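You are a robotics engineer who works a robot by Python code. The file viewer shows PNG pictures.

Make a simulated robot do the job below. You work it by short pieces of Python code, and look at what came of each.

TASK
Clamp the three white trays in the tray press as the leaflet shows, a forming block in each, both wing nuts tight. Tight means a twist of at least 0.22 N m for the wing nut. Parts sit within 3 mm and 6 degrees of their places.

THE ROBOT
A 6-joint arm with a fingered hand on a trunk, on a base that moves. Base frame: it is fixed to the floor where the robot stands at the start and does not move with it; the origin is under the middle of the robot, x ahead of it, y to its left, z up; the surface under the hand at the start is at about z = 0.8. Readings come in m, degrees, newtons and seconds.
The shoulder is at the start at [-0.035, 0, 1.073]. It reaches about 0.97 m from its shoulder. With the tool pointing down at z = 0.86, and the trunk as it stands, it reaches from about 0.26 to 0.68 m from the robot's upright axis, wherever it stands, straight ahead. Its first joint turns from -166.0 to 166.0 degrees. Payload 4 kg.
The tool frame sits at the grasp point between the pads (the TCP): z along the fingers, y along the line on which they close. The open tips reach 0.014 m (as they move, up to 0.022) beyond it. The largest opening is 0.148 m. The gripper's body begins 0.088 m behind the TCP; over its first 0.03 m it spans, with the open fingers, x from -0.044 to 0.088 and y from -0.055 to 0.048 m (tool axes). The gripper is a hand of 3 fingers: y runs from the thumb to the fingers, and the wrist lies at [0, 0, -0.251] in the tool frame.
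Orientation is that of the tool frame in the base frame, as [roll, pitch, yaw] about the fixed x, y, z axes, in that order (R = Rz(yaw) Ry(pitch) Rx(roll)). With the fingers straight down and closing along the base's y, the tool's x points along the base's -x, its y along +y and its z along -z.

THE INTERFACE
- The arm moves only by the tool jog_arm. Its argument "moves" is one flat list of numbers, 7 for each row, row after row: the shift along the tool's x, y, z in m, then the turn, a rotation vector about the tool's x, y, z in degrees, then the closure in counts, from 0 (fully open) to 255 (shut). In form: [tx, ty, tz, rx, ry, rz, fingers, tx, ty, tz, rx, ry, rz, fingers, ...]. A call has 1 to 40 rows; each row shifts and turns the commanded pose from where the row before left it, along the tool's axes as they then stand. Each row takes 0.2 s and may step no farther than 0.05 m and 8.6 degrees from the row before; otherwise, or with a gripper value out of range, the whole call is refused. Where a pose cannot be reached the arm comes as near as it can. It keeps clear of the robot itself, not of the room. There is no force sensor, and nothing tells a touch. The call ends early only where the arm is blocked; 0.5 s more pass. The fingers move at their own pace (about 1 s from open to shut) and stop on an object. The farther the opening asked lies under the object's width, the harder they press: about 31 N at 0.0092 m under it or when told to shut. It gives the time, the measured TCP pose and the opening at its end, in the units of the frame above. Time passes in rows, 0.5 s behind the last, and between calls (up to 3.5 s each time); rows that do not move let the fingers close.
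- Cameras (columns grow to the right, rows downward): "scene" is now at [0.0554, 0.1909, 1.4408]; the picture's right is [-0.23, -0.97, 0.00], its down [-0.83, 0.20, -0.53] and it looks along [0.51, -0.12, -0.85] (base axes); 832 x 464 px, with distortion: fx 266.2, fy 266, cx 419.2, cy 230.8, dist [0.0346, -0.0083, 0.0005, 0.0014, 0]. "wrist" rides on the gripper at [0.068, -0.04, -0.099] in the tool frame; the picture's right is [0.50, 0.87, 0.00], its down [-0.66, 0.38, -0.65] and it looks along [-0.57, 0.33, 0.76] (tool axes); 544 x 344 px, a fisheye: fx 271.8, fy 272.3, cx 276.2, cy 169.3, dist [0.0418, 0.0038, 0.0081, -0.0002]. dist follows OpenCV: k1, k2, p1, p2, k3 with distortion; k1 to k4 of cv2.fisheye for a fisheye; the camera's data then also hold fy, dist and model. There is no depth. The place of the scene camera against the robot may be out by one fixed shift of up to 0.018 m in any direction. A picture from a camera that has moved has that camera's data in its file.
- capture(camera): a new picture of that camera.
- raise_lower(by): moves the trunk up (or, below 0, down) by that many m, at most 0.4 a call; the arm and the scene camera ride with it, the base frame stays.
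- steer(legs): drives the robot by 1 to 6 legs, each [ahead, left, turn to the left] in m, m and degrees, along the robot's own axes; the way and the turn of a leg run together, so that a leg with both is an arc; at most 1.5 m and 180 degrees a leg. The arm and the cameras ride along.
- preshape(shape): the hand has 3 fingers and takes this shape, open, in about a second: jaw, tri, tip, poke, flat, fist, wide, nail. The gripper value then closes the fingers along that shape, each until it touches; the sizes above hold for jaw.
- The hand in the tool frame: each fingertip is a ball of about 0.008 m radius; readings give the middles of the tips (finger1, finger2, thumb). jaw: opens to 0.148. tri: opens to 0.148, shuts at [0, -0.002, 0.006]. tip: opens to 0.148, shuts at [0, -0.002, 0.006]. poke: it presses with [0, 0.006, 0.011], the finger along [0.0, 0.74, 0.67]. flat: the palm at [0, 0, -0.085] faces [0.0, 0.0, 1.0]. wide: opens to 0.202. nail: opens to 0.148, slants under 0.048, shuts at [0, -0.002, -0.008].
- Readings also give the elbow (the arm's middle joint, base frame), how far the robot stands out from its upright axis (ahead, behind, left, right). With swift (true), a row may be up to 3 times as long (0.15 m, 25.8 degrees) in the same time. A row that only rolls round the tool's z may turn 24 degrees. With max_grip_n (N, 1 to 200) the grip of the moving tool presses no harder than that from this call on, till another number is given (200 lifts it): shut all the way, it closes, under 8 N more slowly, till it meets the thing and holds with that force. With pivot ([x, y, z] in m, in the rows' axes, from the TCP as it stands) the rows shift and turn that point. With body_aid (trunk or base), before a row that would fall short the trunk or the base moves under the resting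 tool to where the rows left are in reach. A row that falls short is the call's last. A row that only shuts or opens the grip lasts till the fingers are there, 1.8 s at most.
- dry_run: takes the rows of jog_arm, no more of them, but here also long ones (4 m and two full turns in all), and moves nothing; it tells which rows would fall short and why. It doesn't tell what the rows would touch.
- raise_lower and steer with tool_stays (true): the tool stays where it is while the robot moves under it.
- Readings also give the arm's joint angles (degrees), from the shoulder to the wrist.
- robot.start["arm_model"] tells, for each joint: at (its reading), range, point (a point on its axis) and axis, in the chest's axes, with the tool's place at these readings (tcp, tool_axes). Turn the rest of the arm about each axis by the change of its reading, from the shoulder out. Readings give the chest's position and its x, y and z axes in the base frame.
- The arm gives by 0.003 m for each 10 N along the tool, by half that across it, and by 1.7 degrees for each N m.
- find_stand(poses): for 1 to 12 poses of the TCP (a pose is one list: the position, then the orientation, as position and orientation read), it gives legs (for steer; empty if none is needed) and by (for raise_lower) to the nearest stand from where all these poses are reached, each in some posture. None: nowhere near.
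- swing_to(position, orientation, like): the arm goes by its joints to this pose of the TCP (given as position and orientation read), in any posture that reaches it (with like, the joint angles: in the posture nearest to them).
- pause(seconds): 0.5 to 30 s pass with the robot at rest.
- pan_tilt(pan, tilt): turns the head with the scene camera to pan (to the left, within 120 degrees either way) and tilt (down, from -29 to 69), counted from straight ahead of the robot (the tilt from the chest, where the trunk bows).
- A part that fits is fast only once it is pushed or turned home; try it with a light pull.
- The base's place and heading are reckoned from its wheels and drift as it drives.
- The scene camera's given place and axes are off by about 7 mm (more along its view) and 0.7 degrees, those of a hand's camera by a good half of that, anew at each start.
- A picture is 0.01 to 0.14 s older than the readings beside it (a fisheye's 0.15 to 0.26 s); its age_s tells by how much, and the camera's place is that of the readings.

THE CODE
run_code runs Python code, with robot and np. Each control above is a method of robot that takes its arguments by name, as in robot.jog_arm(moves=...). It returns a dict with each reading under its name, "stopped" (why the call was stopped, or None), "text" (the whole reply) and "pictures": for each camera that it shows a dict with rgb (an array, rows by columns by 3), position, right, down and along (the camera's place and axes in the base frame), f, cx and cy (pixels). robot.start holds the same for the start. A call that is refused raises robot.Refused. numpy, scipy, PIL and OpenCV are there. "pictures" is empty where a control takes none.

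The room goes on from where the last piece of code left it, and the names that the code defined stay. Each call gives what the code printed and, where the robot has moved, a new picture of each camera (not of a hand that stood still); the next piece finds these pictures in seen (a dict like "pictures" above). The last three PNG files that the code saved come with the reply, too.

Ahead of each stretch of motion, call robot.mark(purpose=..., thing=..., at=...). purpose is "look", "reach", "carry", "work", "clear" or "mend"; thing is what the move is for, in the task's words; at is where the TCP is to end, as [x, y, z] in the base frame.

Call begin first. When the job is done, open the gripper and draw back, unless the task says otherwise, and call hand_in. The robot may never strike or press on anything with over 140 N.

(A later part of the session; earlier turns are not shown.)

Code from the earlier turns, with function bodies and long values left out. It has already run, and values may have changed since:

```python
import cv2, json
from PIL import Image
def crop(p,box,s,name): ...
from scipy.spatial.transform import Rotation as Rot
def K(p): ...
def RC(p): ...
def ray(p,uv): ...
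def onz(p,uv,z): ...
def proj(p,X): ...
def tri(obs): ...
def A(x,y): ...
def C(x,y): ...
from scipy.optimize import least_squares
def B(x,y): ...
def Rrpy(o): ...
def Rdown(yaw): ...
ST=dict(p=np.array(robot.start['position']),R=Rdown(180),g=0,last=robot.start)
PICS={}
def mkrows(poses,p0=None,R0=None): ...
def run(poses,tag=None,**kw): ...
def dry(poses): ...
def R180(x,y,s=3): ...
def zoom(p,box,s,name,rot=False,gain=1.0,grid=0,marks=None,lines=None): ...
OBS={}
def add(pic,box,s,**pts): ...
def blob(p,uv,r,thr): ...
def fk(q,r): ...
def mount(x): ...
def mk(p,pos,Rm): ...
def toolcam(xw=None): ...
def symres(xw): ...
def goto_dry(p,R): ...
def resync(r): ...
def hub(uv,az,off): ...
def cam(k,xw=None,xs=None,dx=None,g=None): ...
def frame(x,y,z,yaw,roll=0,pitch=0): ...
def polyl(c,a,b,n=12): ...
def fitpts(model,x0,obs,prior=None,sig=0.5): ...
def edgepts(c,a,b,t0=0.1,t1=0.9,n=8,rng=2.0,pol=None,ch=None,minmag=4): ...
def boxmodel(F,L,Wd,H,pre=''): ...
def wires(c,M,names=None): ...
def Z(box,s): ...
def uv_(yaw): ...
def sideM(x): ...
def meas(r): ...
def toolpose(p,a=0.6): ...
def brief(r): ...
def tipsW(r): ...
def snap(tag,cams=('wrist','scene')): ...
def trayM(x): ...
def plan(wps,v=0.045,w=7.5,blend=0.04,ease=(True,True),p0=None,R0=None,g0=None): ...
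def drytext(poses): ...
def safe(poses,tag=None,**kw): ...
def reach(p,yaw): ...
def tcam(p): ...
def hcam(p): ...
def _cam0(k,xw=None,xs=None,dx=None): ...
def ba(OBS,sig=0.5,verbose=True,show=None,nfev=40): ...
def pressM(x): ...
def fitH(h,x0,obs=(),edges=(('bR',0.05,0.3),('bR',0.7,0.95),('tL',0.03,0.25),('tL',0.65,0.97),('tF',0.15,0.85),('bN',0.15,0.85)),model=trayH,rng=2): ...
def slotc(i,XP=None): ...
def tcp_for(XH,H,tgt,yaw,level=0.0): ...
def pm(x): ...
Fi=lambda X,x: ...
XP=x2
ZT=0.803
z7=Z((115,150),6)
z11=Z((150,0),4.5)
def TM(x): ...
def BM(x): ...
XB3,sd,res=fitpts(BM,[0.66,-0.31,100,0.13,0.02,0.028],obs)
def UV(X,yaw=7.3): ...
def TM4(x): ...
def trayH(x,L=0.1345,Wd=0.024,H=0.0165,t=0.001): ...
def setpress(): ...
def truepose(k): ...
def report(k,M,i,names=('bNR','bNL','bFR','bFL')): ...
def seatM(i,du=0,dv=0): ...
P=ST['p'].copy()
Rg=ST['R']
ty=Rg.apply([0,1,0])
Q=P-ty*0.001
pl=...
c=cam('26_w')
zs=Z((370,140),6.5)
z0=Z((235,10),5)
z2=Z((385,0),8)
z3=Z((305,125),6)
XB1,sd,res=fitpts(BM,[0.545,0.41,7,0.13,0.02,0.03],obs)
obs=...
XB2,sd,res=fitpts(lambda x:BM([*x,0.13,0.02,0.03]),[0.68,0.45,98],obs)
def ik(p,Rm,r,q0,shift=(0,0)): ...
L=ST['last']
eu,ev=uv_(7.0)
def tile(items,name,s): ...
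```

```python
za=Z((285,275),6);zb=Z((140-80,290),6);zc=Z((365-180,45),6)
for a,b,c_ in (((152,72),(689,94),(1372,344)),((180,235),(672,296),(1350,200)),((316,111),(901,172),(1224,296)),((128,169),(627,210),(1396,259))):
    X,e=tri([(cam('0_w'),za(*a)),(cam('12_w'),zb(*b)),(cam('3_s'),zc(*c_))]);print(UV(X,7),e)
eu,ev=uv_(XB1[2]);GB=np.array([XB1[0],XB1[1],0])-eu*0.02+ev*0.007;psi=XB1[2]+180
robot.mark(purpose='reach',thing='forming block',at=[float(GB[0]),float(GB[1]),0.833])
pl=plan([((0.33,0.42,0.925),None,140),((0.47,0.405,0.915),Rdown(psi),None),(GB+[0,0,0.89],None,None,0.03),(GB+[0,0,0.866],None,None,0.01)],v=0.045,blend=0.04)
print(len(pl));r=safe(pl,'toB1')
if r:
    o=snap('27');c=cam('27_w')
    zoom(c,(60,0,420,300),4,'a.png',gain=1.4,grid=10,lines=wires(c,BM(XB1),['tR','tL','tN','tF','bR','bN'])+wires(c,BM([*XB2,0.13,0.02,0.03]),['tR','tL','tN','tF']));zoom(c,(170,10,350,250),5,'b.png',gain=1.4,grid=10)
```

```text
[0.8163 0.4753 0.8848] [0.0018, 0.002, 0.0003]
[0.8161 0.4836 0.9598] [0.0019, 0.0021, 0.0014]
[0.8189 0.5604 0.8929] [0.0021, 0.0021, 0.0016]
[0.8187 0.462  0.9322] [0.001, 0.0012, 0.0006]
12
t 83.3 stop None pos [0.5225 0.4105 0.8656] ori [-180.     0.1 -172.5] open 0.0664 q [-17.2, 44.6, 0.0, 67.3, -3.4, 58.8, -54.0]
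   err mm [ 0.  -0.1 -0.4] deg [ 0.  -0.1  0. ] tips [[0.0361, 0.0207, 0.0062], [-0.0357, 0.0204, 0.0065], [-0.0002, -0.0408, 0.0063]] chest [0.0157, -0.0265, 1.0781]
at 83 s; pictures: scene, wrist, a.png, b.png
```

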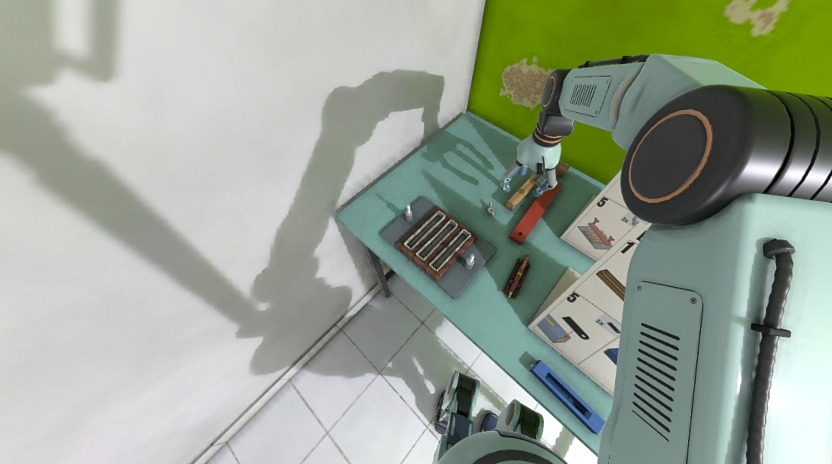

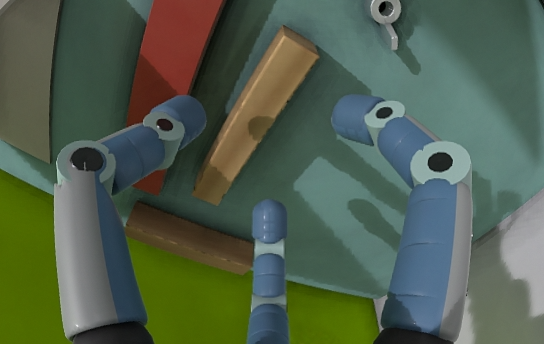

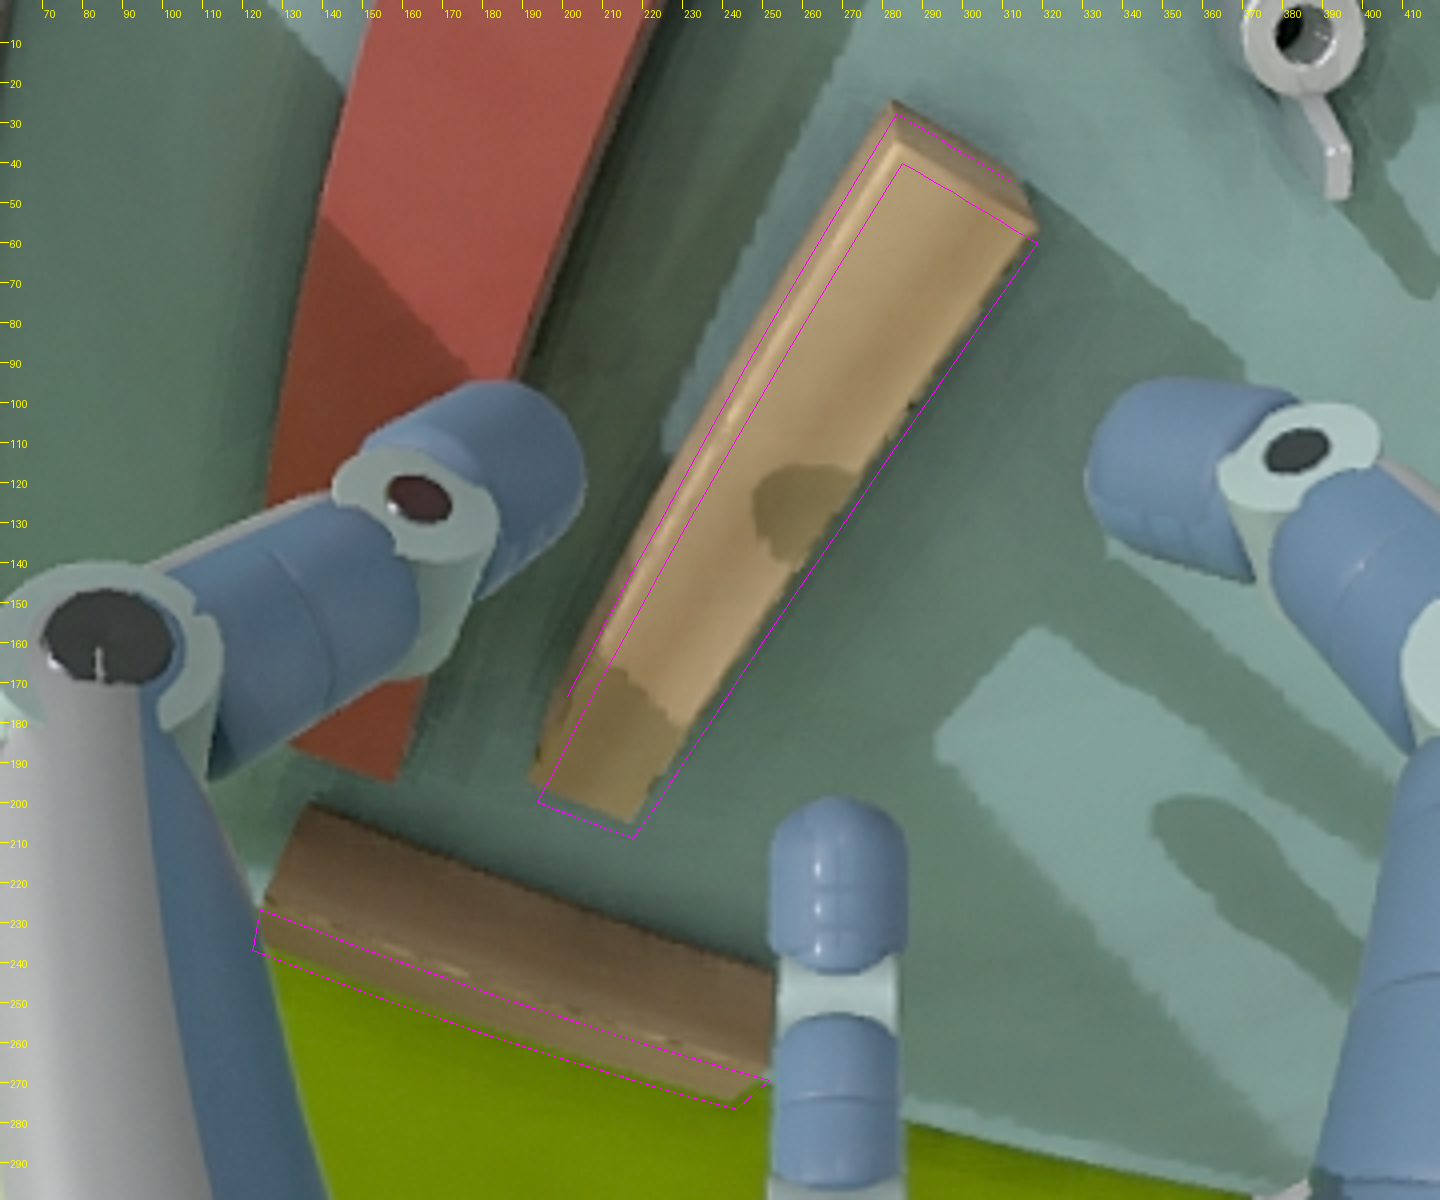

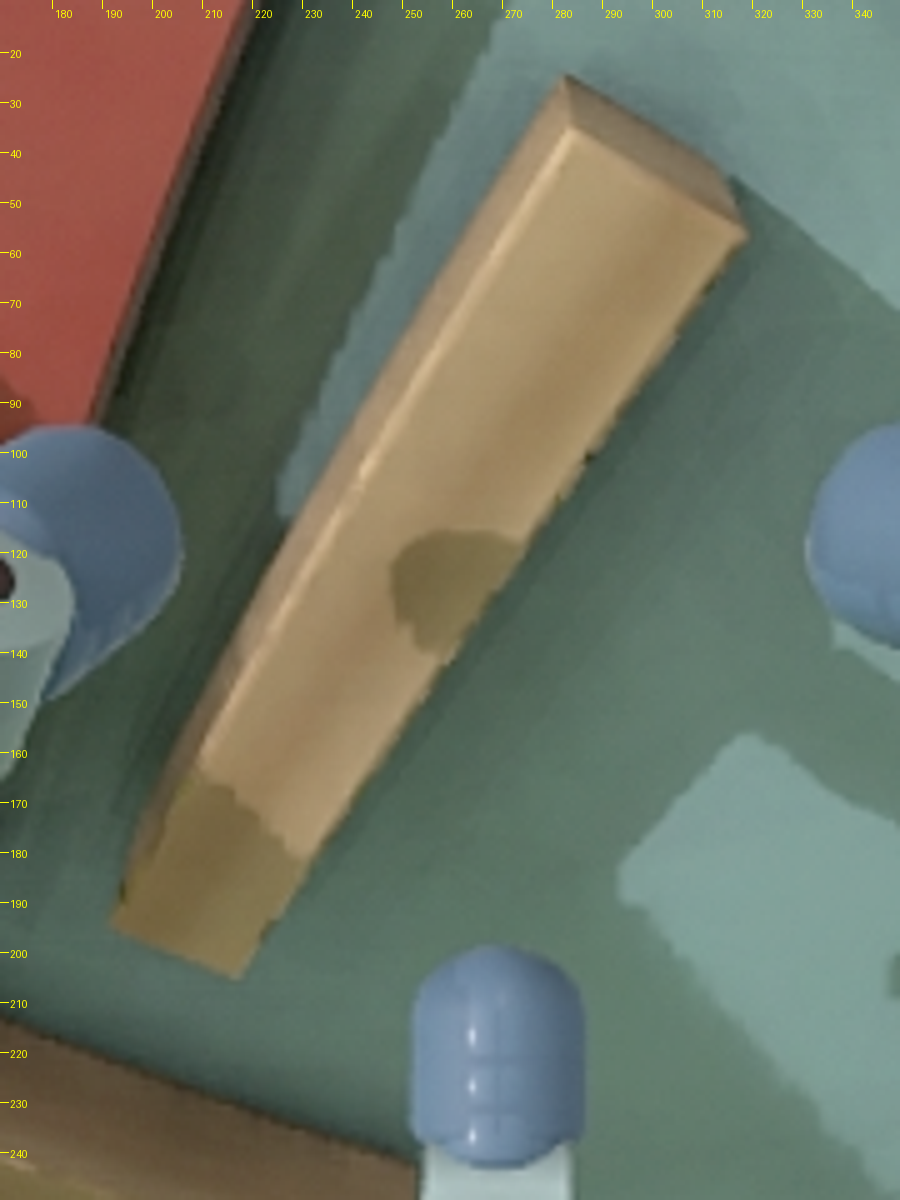

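```python
o=snap('27b',cams=('wrist',))
def shiftpx(a,b,box):
    A_=cv2.cvtColor(a['rgb'],cv2.COLOR_RGB2GRAY).astype(np.float32)[box[1]:box[3],box[0]:box[2]];B_=cv2.cvtColor(b['rgb'],cv2.COLOR_RGB2GRAY).astype(np.float32)[box[1]:box[3],box[0]:box[2]]
    return cv2.findTransformECC(A_,B_,np.eye(2,3,dtype=np.float32),cv2.MOTION_TRANSLATION)[1][:,2]
print(shiftpx(PICS['27_w'],PICS['27b_w'],(350,0,420,70)),shiftpx(PICS['27_w'],PICS['27b_w'],(180,170,245,280)))
z=Z((170,10),5);c=cam('27_w')
add('27_w',(170,10),5,b1tr=(571,131),b1tl=(750,234),b1br=(567,73));add('27_w',(60,0),4,nut1=(1304,35))
add('26_w',(140,0),4.6,nut1=(177,1036),svR=(95,481),fNL=(1257,512),fFL=(748,1018),pFL=(912,1062),b1br=(22,1030));add('24_w',(60,0),3.8,nut1=(406,1004),pFL=(1075,1022),fFR=(393,828),fNL=(1440,563))
obs=[(c,'tNR',z(571,131)),(c,'tNL',z(750,234)),(c,'bNR',z(567,73)),(c,'bNL',z(724,168)),(c,'tFR',z(109,929)),(c,'tFL',z(238,982))]
M=BM([0.541,0.405,7.5,0.13,0.02,0.029])
x,sd,res=fitpts(BM,XB1,obs);print(x,sd,res.round(1))
for it in range(2):
    M=BM(x);ob=obs+[(c,n,u) for n in('bR','tL','tF','bN') for u in edgepts(c,*M[n],n=8 if n in('bR','tL') else 3)]
    x,sd,res=fitpts(BM,x,ob);print(x,sd,res.round(1))
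XB1=x
```

```text
[ 0.002  -0.0019] [-0.015  -0.0167]
[0.5424 0.4047 6.9461 0.131  0.0213 0.0263] [0.0008 0.0003 0.1497 0.0014 0.0004 0.0012] [ 0.2 -1.   0.3  0.2 -0.1  0.3 -0.7  0.  -0.   0.2  0.1 -0.2]
[0.5421 0.4041 6.7183 0.1306 0.0208 0.0266] [0.0009 0.0003 0.1185 0.0017 0.0004 0.0015] [ 0.3 -1.2 -0.4 -0.3 -0.1 -0.  -1.4 -0.6 -0.6 -0.3 -1.  -0.8 -0.   0.1
  0.1  0.1  0.3  0.  -0.  -0.1  0.4 -0.1  0.4  0.1  0.4  0.5 -0.1  0.5
 -0.2 -0.1  0.1 -0.1 -0.5 -0.4]
[0.5421 0.4041 6.7286 0.1306 0.0208 0.0266] [0.0009 0.0004 0.12   0.0018 0.0005 0.0016] [ 0.3 -1.2 -0.4 -0.4 -0.1 -0.  -1.4 -0.6 -0.5 -0.3 -1.  -0.9 -0.   0.1
  0.1  0.1  0.3  0.  -0.  -0.1  0.5  0.1  0.4  0.1  0.4  0.4 -0.1  0.4
 -0.1 -0.  -0.  -0.1 -0.4 -0.4]
at 83 s; pictures: none, as the robot has not moved
```

```python
z22=Z((100,0),4)
add('22_w',(100,0),4,tabh=(555,514),t2N=(678,205),t2NL=(818,281),t2FR=(371,767),t2FL=(471,806),liFR=(603,815),st1=(943,822),l2BR=(968,984),b3bl=(575,1020),brbN=(320,29))
LM=ba(OBS,show=['b1tr','b1tl','b1br','nut1','b3bl','sR','sL','fFR','tNL']);setpress()
c=cam('27_w');c3,c2,c7,c11,c22,c16=[cam(k) for k in('3_w','2_w','7_w','11_w','22_w','16_w')];z2=Z((95,70),12);z3=Z((200,90),8);z16=Z((0,0),3)
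def BB(x):
    M=boxmodel(frame(x[0],x[1],x[9]+x[8],x[2]),x[6],x[7],x[8],'1');M.update(boxmodel(frame(x[3],x[4],x[9]+x[8],x[5]),x[6],x[7],x[8],'3'));return M
obs=[(c,'1'+n,u) for _,n,u in ob]+[(cam(k),'1'+n,OBS[m][k]) for n,m in (('tNR','b1tr'),('tNL','b1tl'),('bNR','b1br')) for k in OBS[m] if k!='27_w']
obs+=[(a,'3'+n,u) for a,n,u in [(c3,'bFL',z3(845,968)),(c3,'tFL',z3(853,1063)),(c3,'tFR',z3(845,1115)),(c3,'bNL',z3(318,968)),(c3,'tNL',z3(306,1063)),(c3,'tNR',z3(313,1112)),(c2,'bFL',z2(466,553)),(c2,'tFL',z2(395,648)),(c2,'tFR',z2(462,755)),(c7,'bFL',z7(709,900)),(c7,'tFR',z7(684,1029)),(c7,'tNR',z7(173,912)),(c11,'bFL',z11(146,343)),(c11,'tFR',z11(103,404)),(c22,'bFL',z22(575,1020)),(c22,'bNL',z22(164,884)),(c22,'tNL',z22(127,968)),(c22,'tNR',z22(125,1005)),(c22,'tFR',z22(545,1131)),(c22,'tFL',z22(570,1103)),(c16,'bNR',z16(450,235)),(c16,'tNR',z16(383,298))]]
x0=[*XB1[:3],*XB3[:3],0.13,0.02,0.028,0.803]
x,sd,res=fitpts(BB,x0,obs);print(x,sd,np.sqrt((res**2).mean()))
XB1=x[:3];XB3=x[3:6];BL_,BW_,BH_=x[6:9]
```

```text
cost 194.3 wrist mm [ 1.5382  3.0477 -0.021 ] +- [0.3694 0.3251 0.4999] deg [-0.2335  0.1599 -0.1135] +- [0.0785 0.074  0.0573]
scene mm [  0.5433  -8.4065 -16.7908] +- [1.7443 1.7278 1.5848] deg [-0.3976  0.0797  0.3055] grp {0: array([-0.0022,  0.0015, -0.0108]), 1: array([-0.0008,  0.0006, -0.0102]), 2: array([0., 0., 0.])}
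sym [ 0.4 -0.2  0.2 -0.4 -0.2 -0.3 -1. ]
0_s rms 0.32 {} [-0.4 -1.3  0.2] [-0.02  0.05  0.07]
0_w rms 0.43 {'fFR': [0.2, 1.4]} [ 0.6 -0.1  0.4] [ 0.11 -0.04 -0.16]
11_s rms 0.53 {'pFL': [1.8, 0.3]} [-0.7  1.8 -1.4] [ 0.08  0.11 -0.01]
11_w rms 0.55 {'b3bl': [0.6, -1.4]} [-0.1 -0.1 -0.2] [-0.05  0.09  0.02]
12_w rms 0.43 {'tNL': [-0.9, 1.3]} [-0.3 -0.3  0.2] [-0.07 -0.07 -0.03]
13_w rms 0.32 {} [-0.  -0.1  0.1] [-0.01 -0.    0.04]
14_w rms 0.17 {} [ 0.  -0.2 -0.2] [-0.02 -0.02 -0.03]
15_w rms 0.4 {'svL': [-0.2, -1.5]} [ 0.4  0.  -4.1] [0.03 0.06 0.06]
16_w rms 0.44 {} [ 0.  -0.   0.8] [ 0.12  0.06 -0.11]
18_w rms 0.24 {} [-0.2  0.2  0.6] [ 0.01  0.03 -0.07]
22_w rms 0.29 {} [ 0.1 -0.2  0.6] [ 0.11 -0.03 -0.  ]
24_w rms 0.23 {} [0.  0.1 0.2] [ 0.06  0.01 -0.  ]
26_w rms 0.36 {} [-0.2 -0.2 -0.9] [-0.08  0.12  0.06]
27_w rms 0.3 {} [0.4 0.8 0.2] [ 0.04 -0.02 -0.01]
2_s rms 0.3 {} [-1.9 -1.3  1.3] [-0.09  0.05 -0.08]
2_w rms 0.42 {} [-0.7  0.2 -0.2] [0.06 0.17 0.27]
3_s rms 0.42 {'pFR': [-0.5, -1.5], 'pNL': [-0.7, -1.6]} [ 2.3  0.5 -0.5] [ 0.01  0.03 -0.04]
3_w rms 0.33 {} [ 0.1  0.1 -0.2] [ 0.04  0.05 -0.03]
4_w rms 0.32 {} [ 0.4 -0.2 -0. ] [-0.04 -0.13 -0.03]
5_w rms 0.44 {'pn': [1.5, 0.5], 'cuD': [0.1, -1.1]} [-0.1 -0.   0.4] [0.01 0.02 0.06]
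6_w rms 0.52 {'nut2': [-0.0, 1.4], 'liNL': [-1.1, 0.3]} [-0.3 -0.1 -0.1] [-0.07 -0.14 -0.  ]
7_w rms 0.25 {} [-0.   0.3 -0.5] [-0.04  0.08 -0.07]
nut1 [0.4338 0.4222 0.8131] [0.5 0.4 0.8]
sR [0.2678 0.3475 0.8765] [0.4 0.4 0.7]
sL [0.2434 0.5459 0.8764] [0.4 0.4 0.6]
b1tr [0.4793 0.3872 0.8322] [0.5 0.4 0.9]
b1tl [0.4762 0.4069 0.8332] [0.5 0.5 0.9]
b1br [0.4795 0.3875 0.8033] [0.6 0.4 0.8]
b3bl [ 0.6391 -0.2492  0.8033] [1.  0.7 0.8]
fFR [0.3431 0.3893 0.8205] [0.4 0.3 0.7]
tNL [0.1034 0.6955 0.8031] [0.8 1.4 0.8]
press [0.2557 0.4468 6.9643]
[ 0.5412  0.4045  6.6442  0.6576 -0.3112 99.0597  0.1276  0.0201  0.0284
  0.8041] [0.0002 0.0001 0.1103 0.0003 0.0002 0.2704 0.0003 0.0002 0.0004 0.0004] 0.5340247932268901
at 83 s; pictures: none, as the robot has not moved
```

```python
BL_,BW_,BH_=0.128,0.020,0.0285
def blockH(x): return boxmodel(frame(*x[:6]),BL_,BW_,BH_)
tp,tR=truepose('27_w');off=(tp-ST['p'])*0.6;off[2]=0
eu,ev=uv_(XB1[2]);GB=np.array([XB1[0],XB1[1],0])-eu*0.019+ev*0.007-off;Rg=Rdown(XB1[2]+180)
robot.mark(purpose='reach',thing='forming block',at=[float(GB[0]),float(GB[1]),0.8325])
pl=[(GB+[0,0,zz],Rg,140) for zz in (0.862,0.853,0.844,0.837,0.8335,0.8325)]+[(GB+[0,0,0.8325],Rg,255)]
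r=safe(pl,'gripB1',max_grip_n=7);print(tipsW(r));o=snap('28',cams=('wrist',))
zoom(o['wrist'],(150,20,360,280),4.6,'a.png',gain=1.4,grid=10)
```

```text
t 86.5 stop None pos [0.5209 0.4103 0.8332] ori [ 180.     0.1 -173.3] open 0.0297 q [-17.1, 47.0, 0.0, 68.3, -3.5, 55.3, -53.1]
   err mm [-0.3  1.6  0.7] deg [ 0.  -0.1  0.1] tips [[0.0187, 0.011, 0.0059], [-0.018, 0.011, 0.0063], [0.0002, -0.0253, 0.0062]] chest [0.0157, -0.0265, 1.0781]
[[0.5011 0.4191 0.8273]
 [0.5375 0.4234 0.827 ]
 [0.5237 0.3852 0.827 ]]
at 86 s; pictures: scene, wrist, a.png
```

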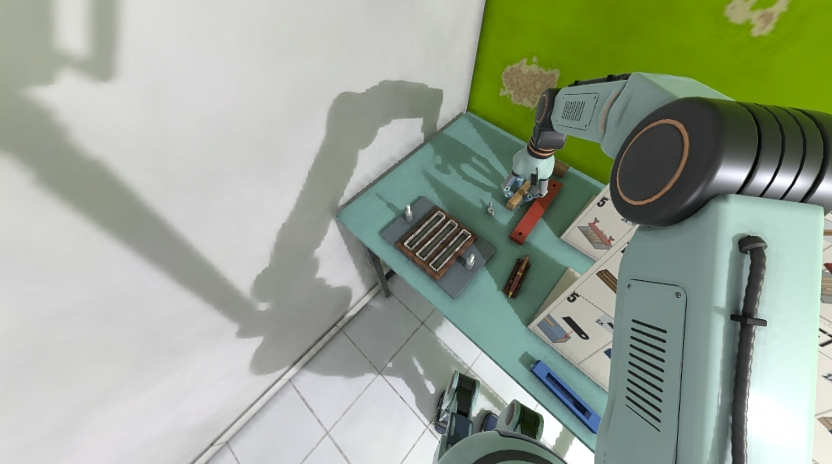

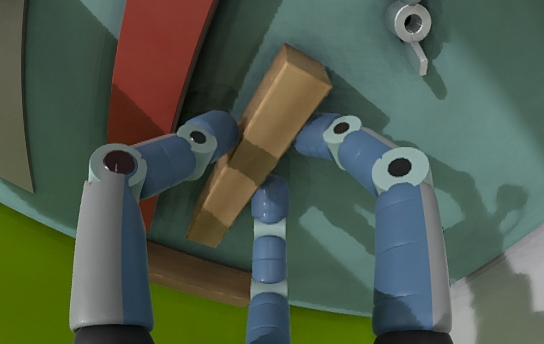

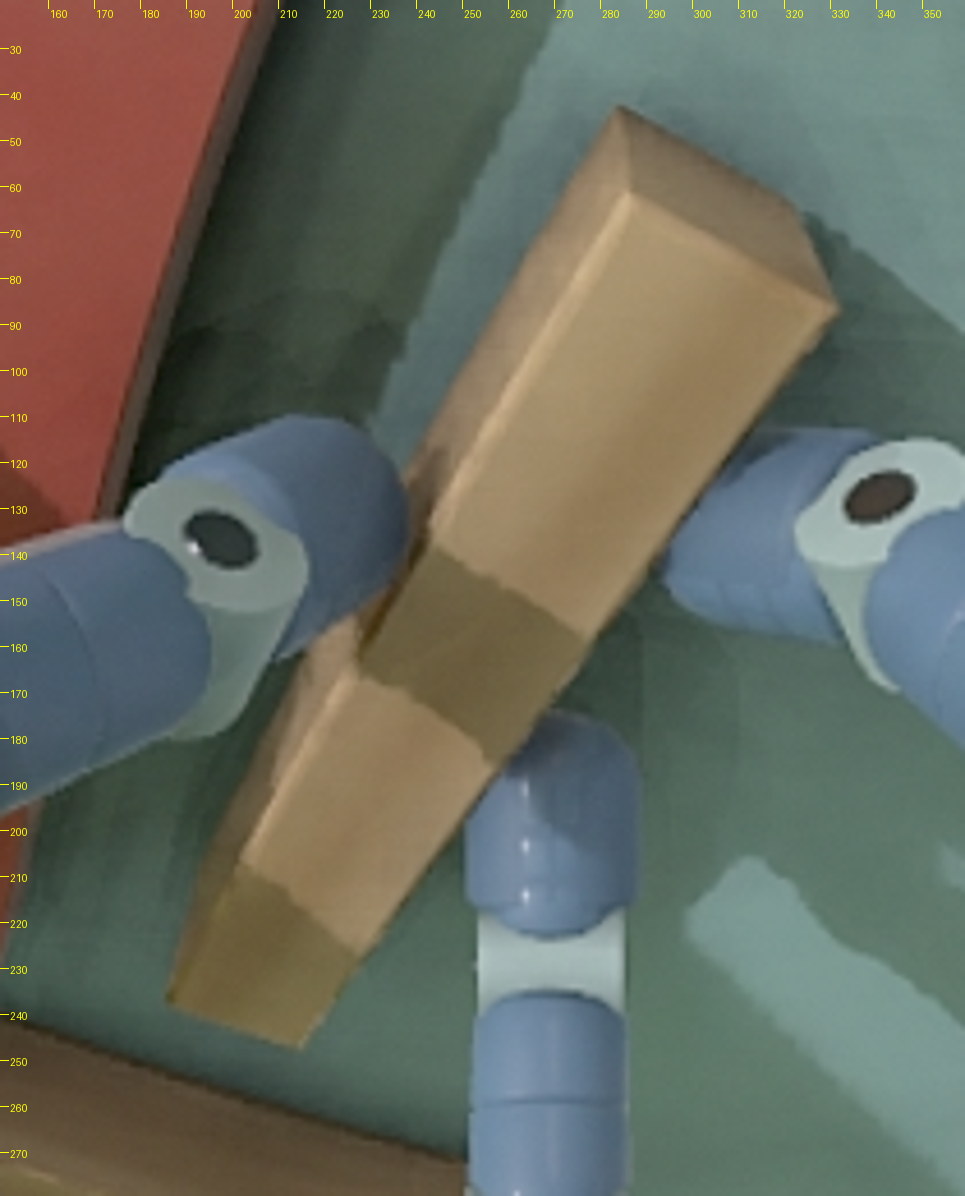

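```python
h=hcam(PICS['28_w']);z=Z((150,20),4.6)
obs=[(h,'tNR',z(633,190)),(h,'tNL',z(841,309)),(h,'bNR',z(620,103)),(h,'bNL',z(795,205)),(h,'tFR',z(165,1000)),(h,'tFL',z(303,1051))]
BE=(('bR',0.03,0.25),('bR',0.65,0.92),('tL',0.03,0.15),('tL',0.6,0.97),('tF',0.15,0.85),('bN',0.15,0.85))
XH=fitH(h,[0.019,-0.007,0,0,0,0],obs,edges=BE,model=blockH)
P,Rg=tcp_for(XH,BH_,slotc(-1)+[0,0,0.8355],XP[2]);print(P,Rg.as_euler('xyz',degrees=True))
robot.mark(purpose='carry',thing='forming block',at=[float(P[0]),float(P[1]),0.842])
p0=ST['p'].copy()
pl=[(p0+[0,0,0.004],ST['R'],255)]+plan([(p0+[0,0,0.08],None,None,0.03),(P+[0,0,0.055],Rg,None,0.04),(P+[0,0,0.014],None,None,0.022),(P,None,None,0.008)],blend=0.04,p0=p0+[0,0,0.004])
print(len(pl));r=safe(pl,'hoverB1')
if r:
    o=snap('29');c=cam('29_w');h=hcam(PICS['29_w'])
    zoom(c,(150,10,380,280),4.5,'a.png',gain=1.6,grid=10,lines=wires(c,seatM(-1),['tR','tL','tN','tF'])+wires(h,blockH(XH),['tR','tL','tN','tF','bR','bN']));zoom(c,(150,10,380,280),4.5,'b.png',gain=1.6,grid=10)
```

```text
inhand [ 0.0185 -0.0065  0.0013  0.7072  0.1811 -0.188 ] [0.0001 0.0002 0.0003 0.113  0.3722 0.2498] rms 0.61 42
[0.2417 0.4089 0.8627] [-180.        0.     -173.7429]
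15
t 90.0 stop None pos [0.2409 0.409  0.8625] ori [-179.8    0.1 -173.8] open 0.0251 q [-41.2, 24.9, 0.0, 111.4, -11.0, 36.9, -21.8]
   err mm [-0.8  0.  -0.2] deg [-0.2 -0.1 -0. ] tips [[0.0111, 0.0096, 0.0035], [-0.008, 0.0087, 0.0041], [0.0006, -0.024, 0.0061]] chest [0.0157, -0.0265, 1.0781]
at 90 s; pictures: scene, wrist, a.png, b.png
```

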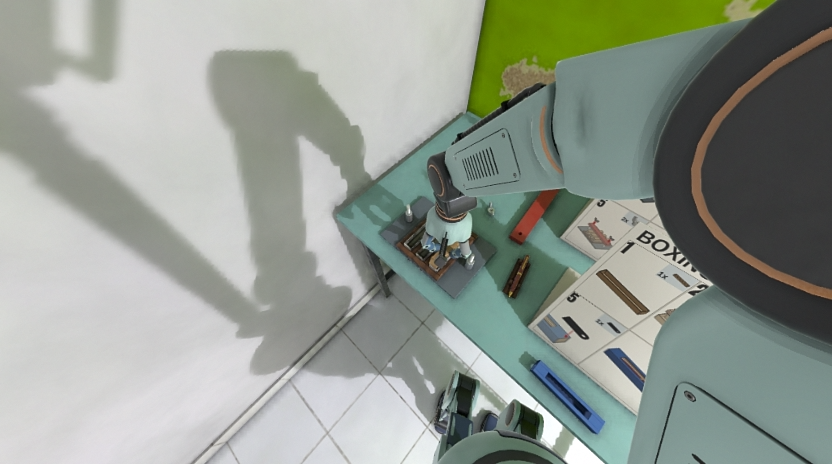

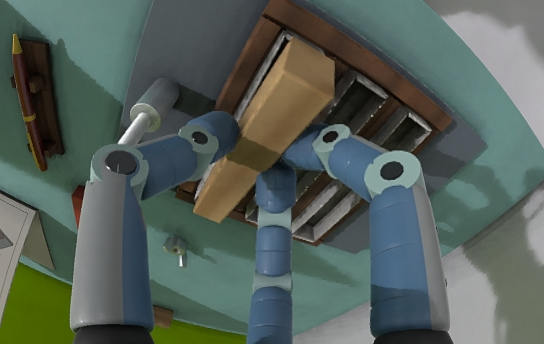

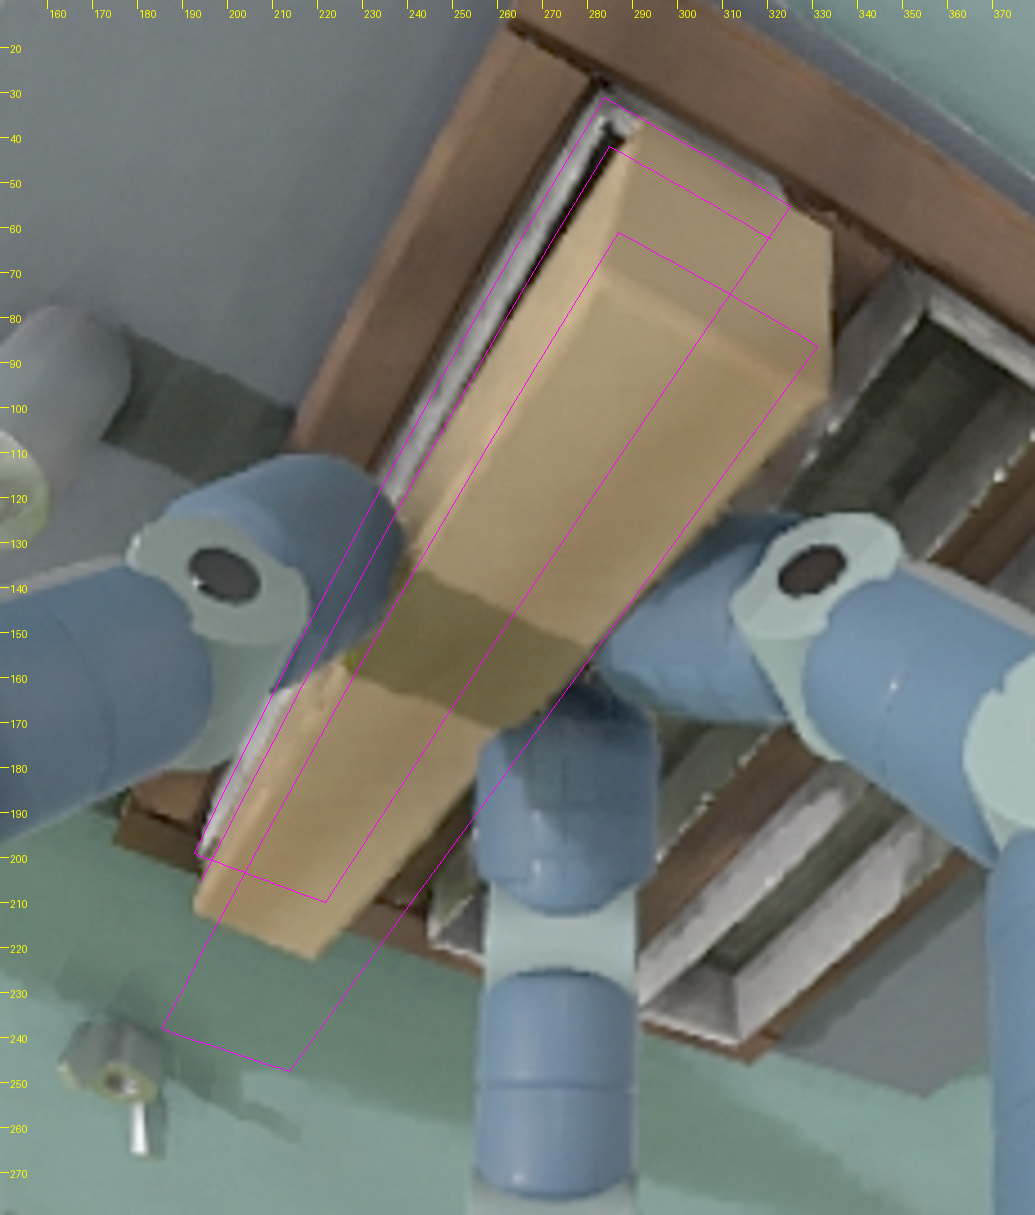

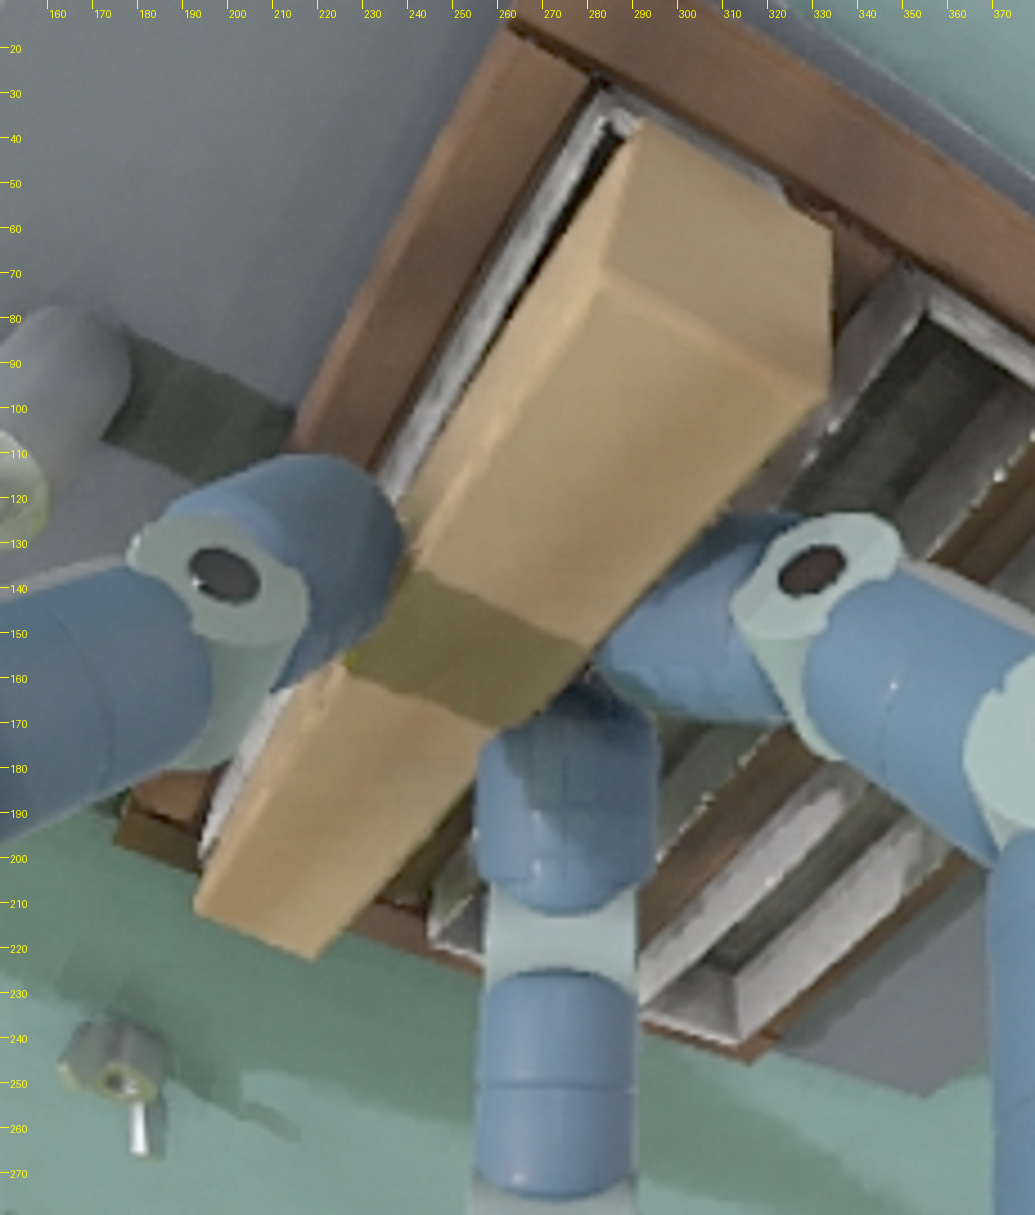

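```python
h=hcam(PICS['29_w']);z=Z((150,10),4.5)
obs=[(h,'tNR',z(603,281)),(h,'tNL',z(830,397)),(h,'bNR',z(643,118)),(h,'bNL',z(834,228)),(h,'tFR',z(192,910)),(h,'tFL',z(316,962))]
def fitH(h,x0,obs=(),edges=(),model=trayH,rng=2,ps=(0.01,0.01,0.01,10,10,20)):
    pr=(np.array(x0),list(ps));x=np.array(x0,float)
    if len(obs): x,sd,res=fitpts(model,x,list(obs),prior=pr)
    for it in range(3):
        M=model(x);ob=list(obs)
        for n,a,b in edges: ob+=[(h,n,u) for u in edgepts(h,*M[n],t0=a,t1=b,n=4,rng=rng)]
        x,sd,res=fitpts(model,x,ob,prior=pr)
    print('inhand',x,sd,'rms',np.sqrt((res[:-len(x)]**2).mean()).round(2),len(res));return x
XH1=fitH(h,[0.0185,-0.0065,-0.002,0,0,12],obs,edges=(('bR',0.03,0.25),('tL',0.03,0.15),('tL',0.65,0.97),('tF',0.15,0.85),('bN',0.1,0.6)),model=blockH)
report('29_w',blockH(XH1),-1,names=('bNR','bNL','bFR','bFL','tNR','tFR'))
c=cam('29_w')
zoom(c,(150,10,380,280),4.5,'a.png',gain=1.6,grid=10,lines=wires(h,blockH(XH1),['tR','tL','tN','tF','bR','bN','bF','vFR']))
zoom(PICS['29_s'],(385,190,500,300),9,'b.png',gain=1.4)
```

```text
inhand [ 0.0168 -0.0074 -0.0018  1.3457  1.9723 14.1851] [0.0002 0.0002 0.0004 0.1261 0.3843 0.2544] rms 0.66 33
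bNR [-0.0712 -0.0107  0.8485]
bNL [-0.0713  0.0093  0.8491]
bFR [ 0.0529 -0.0095  0.8173]
bFL [0.0529 0.0105 0.8179]
tNR [-0.0643 -0.0115  0.8761]
tFR [ 0.0599 -0.0103  0.845 ]
true-cmd mm [-0.48    0.0297 -0.1347] [-0.1352 -0.1324 -0.0262]
at 90 s; pictures: a.png, b.png
```

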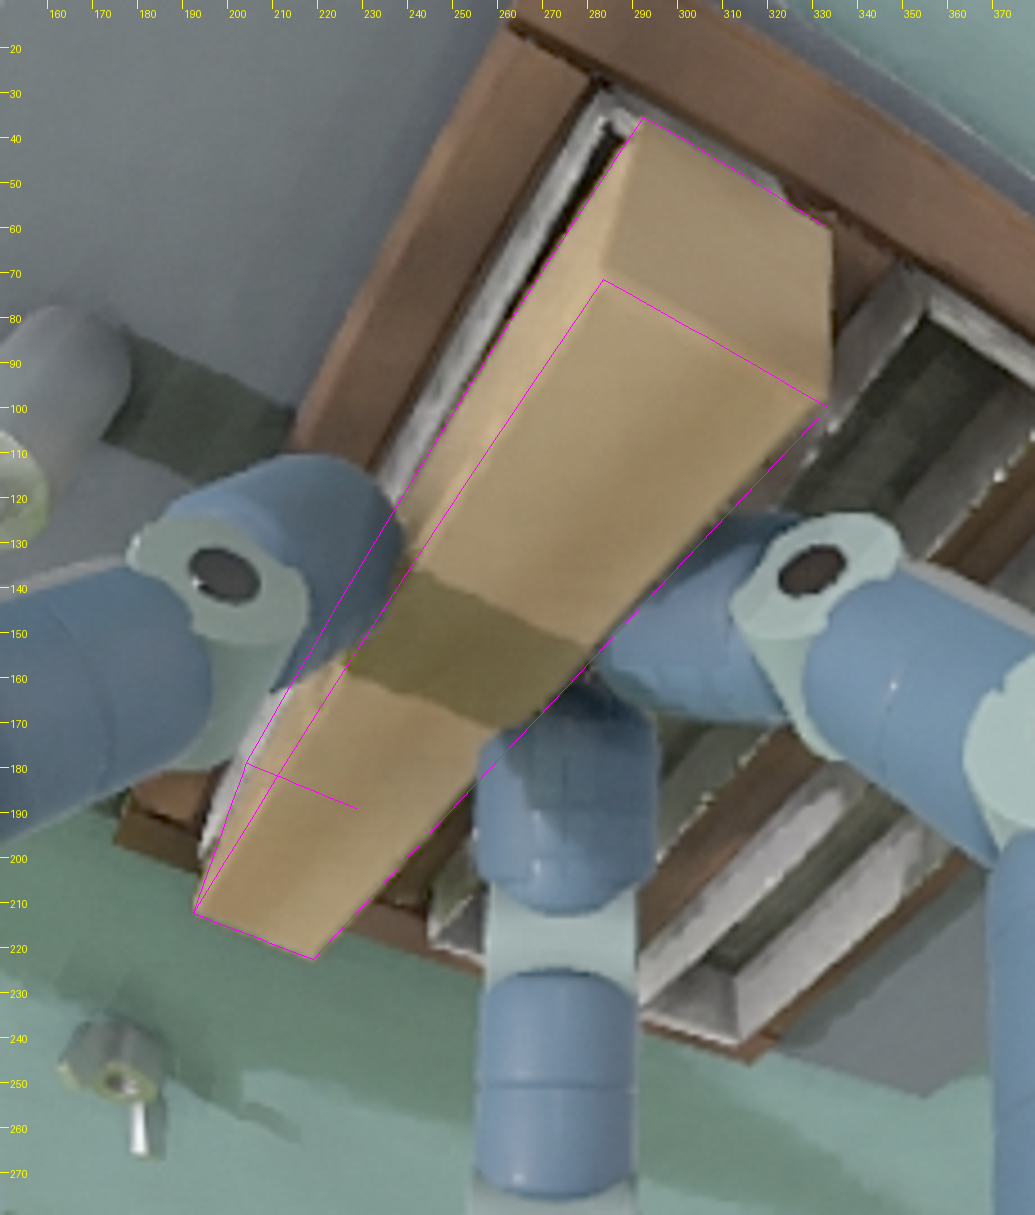

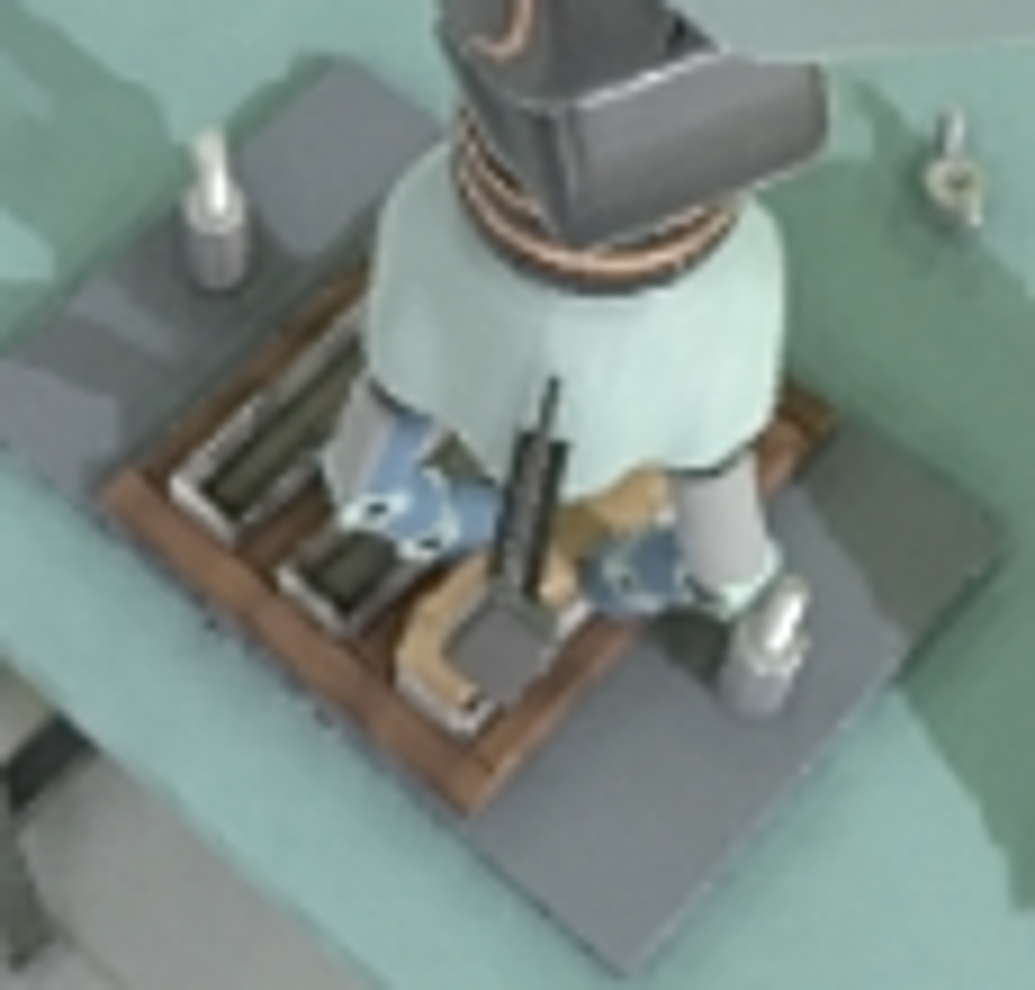

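```python
eu,ev=uv_(XP[2]);p0=ST['p'].copy();Rg=Rot.from_euler('z',-0.5,degrees=True)*ST['R']
robot.mark(purpose='carry',thing='forming block',at=[float(p0[0]+0.003),float(p0[1]),0.841])
pl=[(np.r_[(p0+eu*a+ev*0.0002)[:2],zz],Rg,255) for a,zz in ((0.002,0.8605),(0.004,0.857),(0.005,0.8535),(0.005,0.851))]
r=safe(pl,'lowB1');o=snap('30',cams=('wrist',));c=cam('30_w');h=hcam(PICS['30_w'])
zoom(c,(150,10,380,280),4.5,'b.png',gain=1.6,grid=10,lines=wires(c,seatM(-1),['tR','tL','tN','tF']))
```

```text
t 91.3 stop None pos [0.246  0.4095 0.8509] ori [-179.9    0.2 -174.3] open 0.0247 q [-40.5, 26.4, 0.0, 111.1, -11.3, 35.6, -21.6]
   err mm [-0.7 -0.2 -0.1] deg [-0.1 -0.2 -0. ] tips [[0.011, 0.0096, 0.004], [-0.0077, 0.007, 0.0041], [0.0006, -0.024, 0.0061]] chest [0.0156, -0.0265, 1.0781]
at 91 s; pictures: scene, wrist, b.png
```

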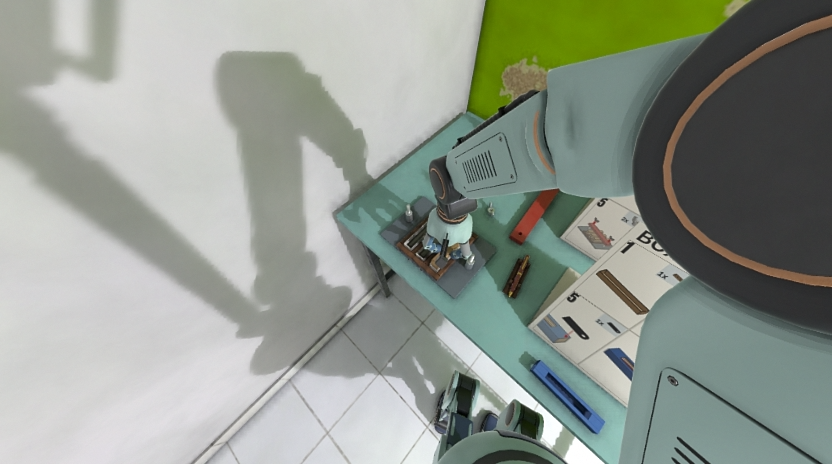

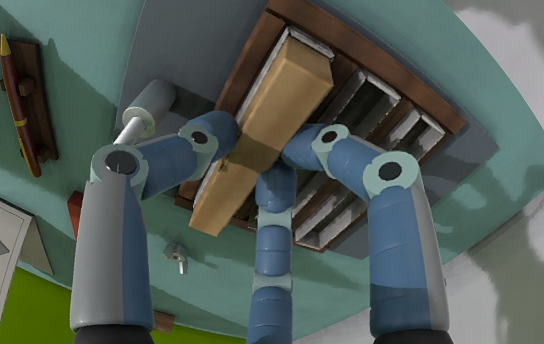

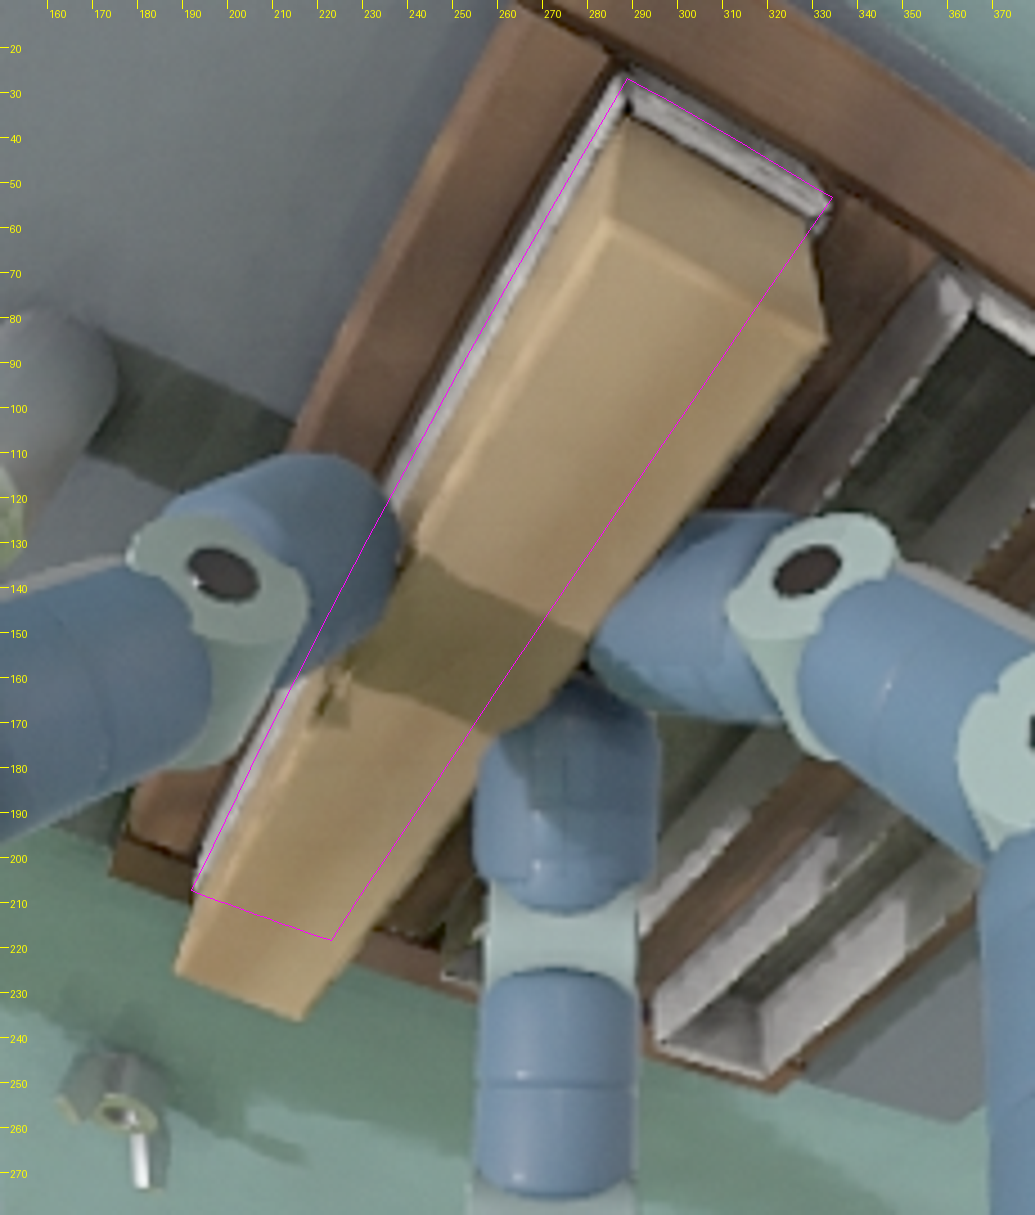

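```python
z=Z((150,10),4.5)
obs=[(h,'tNR',z(609,220)),(h,'tNL',z(830,343)),(h,'bNR',z(629,118)),(h,'bNL',z(806,222)),(h,'tFR',z(173,971)),(h,'tFL',z(304,1023))]
XH2=fitH(h,[0.0175,-0.007,-0.001,0.5,1,7],obs,edges=(('tL',0.03,0.15),('tL',0.65,0.97),('tF',0.15,0.85)),model=blockH)
report('30_w',blockH(XH2),-1,names=('bNR','bNL','bFR','bFL','tNR','tFR'))
zoom(c,(270,15,345,95),13,'a.png',gain=1.5,grid=5)
```

```text
inhand [ 0.0163 -0.0078 -0.0001  1.3926  3.8624  5.6733] [0.0002 0.0002 0.0004 0.153  0.5523 0.2669] rms 0.62 30
bNR [-0.0642 -0.0097  0.8281]
bNL [-0.0641  0.0103  0.8294]
bFR [ 0.0632 -0.0093  0.8158]
bFL [0.0633 0.0106 0.8172]
tNR [-0.0615 -0.0115  0.8564]
tFR [ 0.0659 -0.0112  0.8442]
true-cmd mm [-0.4042 -0.1178 -0.0695] [-0.0806 -0.2055 -0.0298]
at 91 s; pictures: a.png
```

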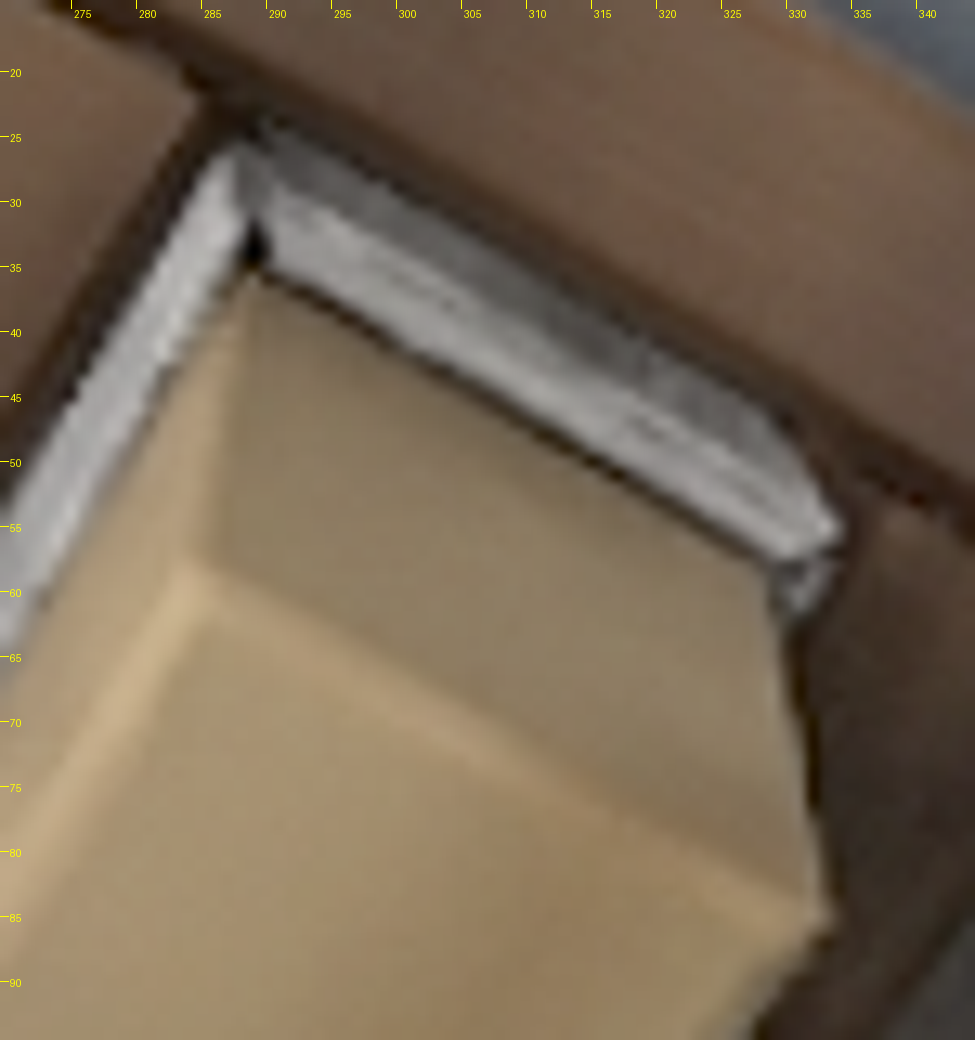

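```python
p0=ST['p'].copy();Rg=ST['R']
robot.mark(purpose='carry',thing='forming block',at=[float(p0[0]),float(p0[1]),0.8425])
pl=[(np.r_[(p0+eu*a+ev*b)[:2],zz],Rg,255) for a,b,zz in ((0,0.0003,0.849),(-0.0005,0.0006,0.8465),(-0.0012,0.001,0.8445),(-0.0018,0.0012,0.8425))]
r=safe(pl,'seatB1');o=snap('31',cams=('wrist',));c=cam('31_w');h=hcam(PICS['31_w'])
zoom(c,(150,10,380,280),4.5,'b.png',gain=1.6,grid=10,lines=wires(c,seatM(-1),['tR','tL','tN','tF']))
```

```text
t 92.4 stop None pos [0.2449 0.4103 0.8438] ori [-179.9    0.3 -174.3] open 0.0253 q [-40.6, 27.3, 0.0, 111.1, -11.6, 34.7, -21.1]
   err mm [ 0.2 -0.4  1.3] deg [-0.1 -0.3 -0.1] tips [[0.0113, 0.0068, 0.0029], [-0.007, 0.0081, 0.0026], [0.0006, -0.024, 0.0061]] chest [0.0155, -0.0267, 1.0782]
at 92 s; pictures: scene, wrist, b.png
```

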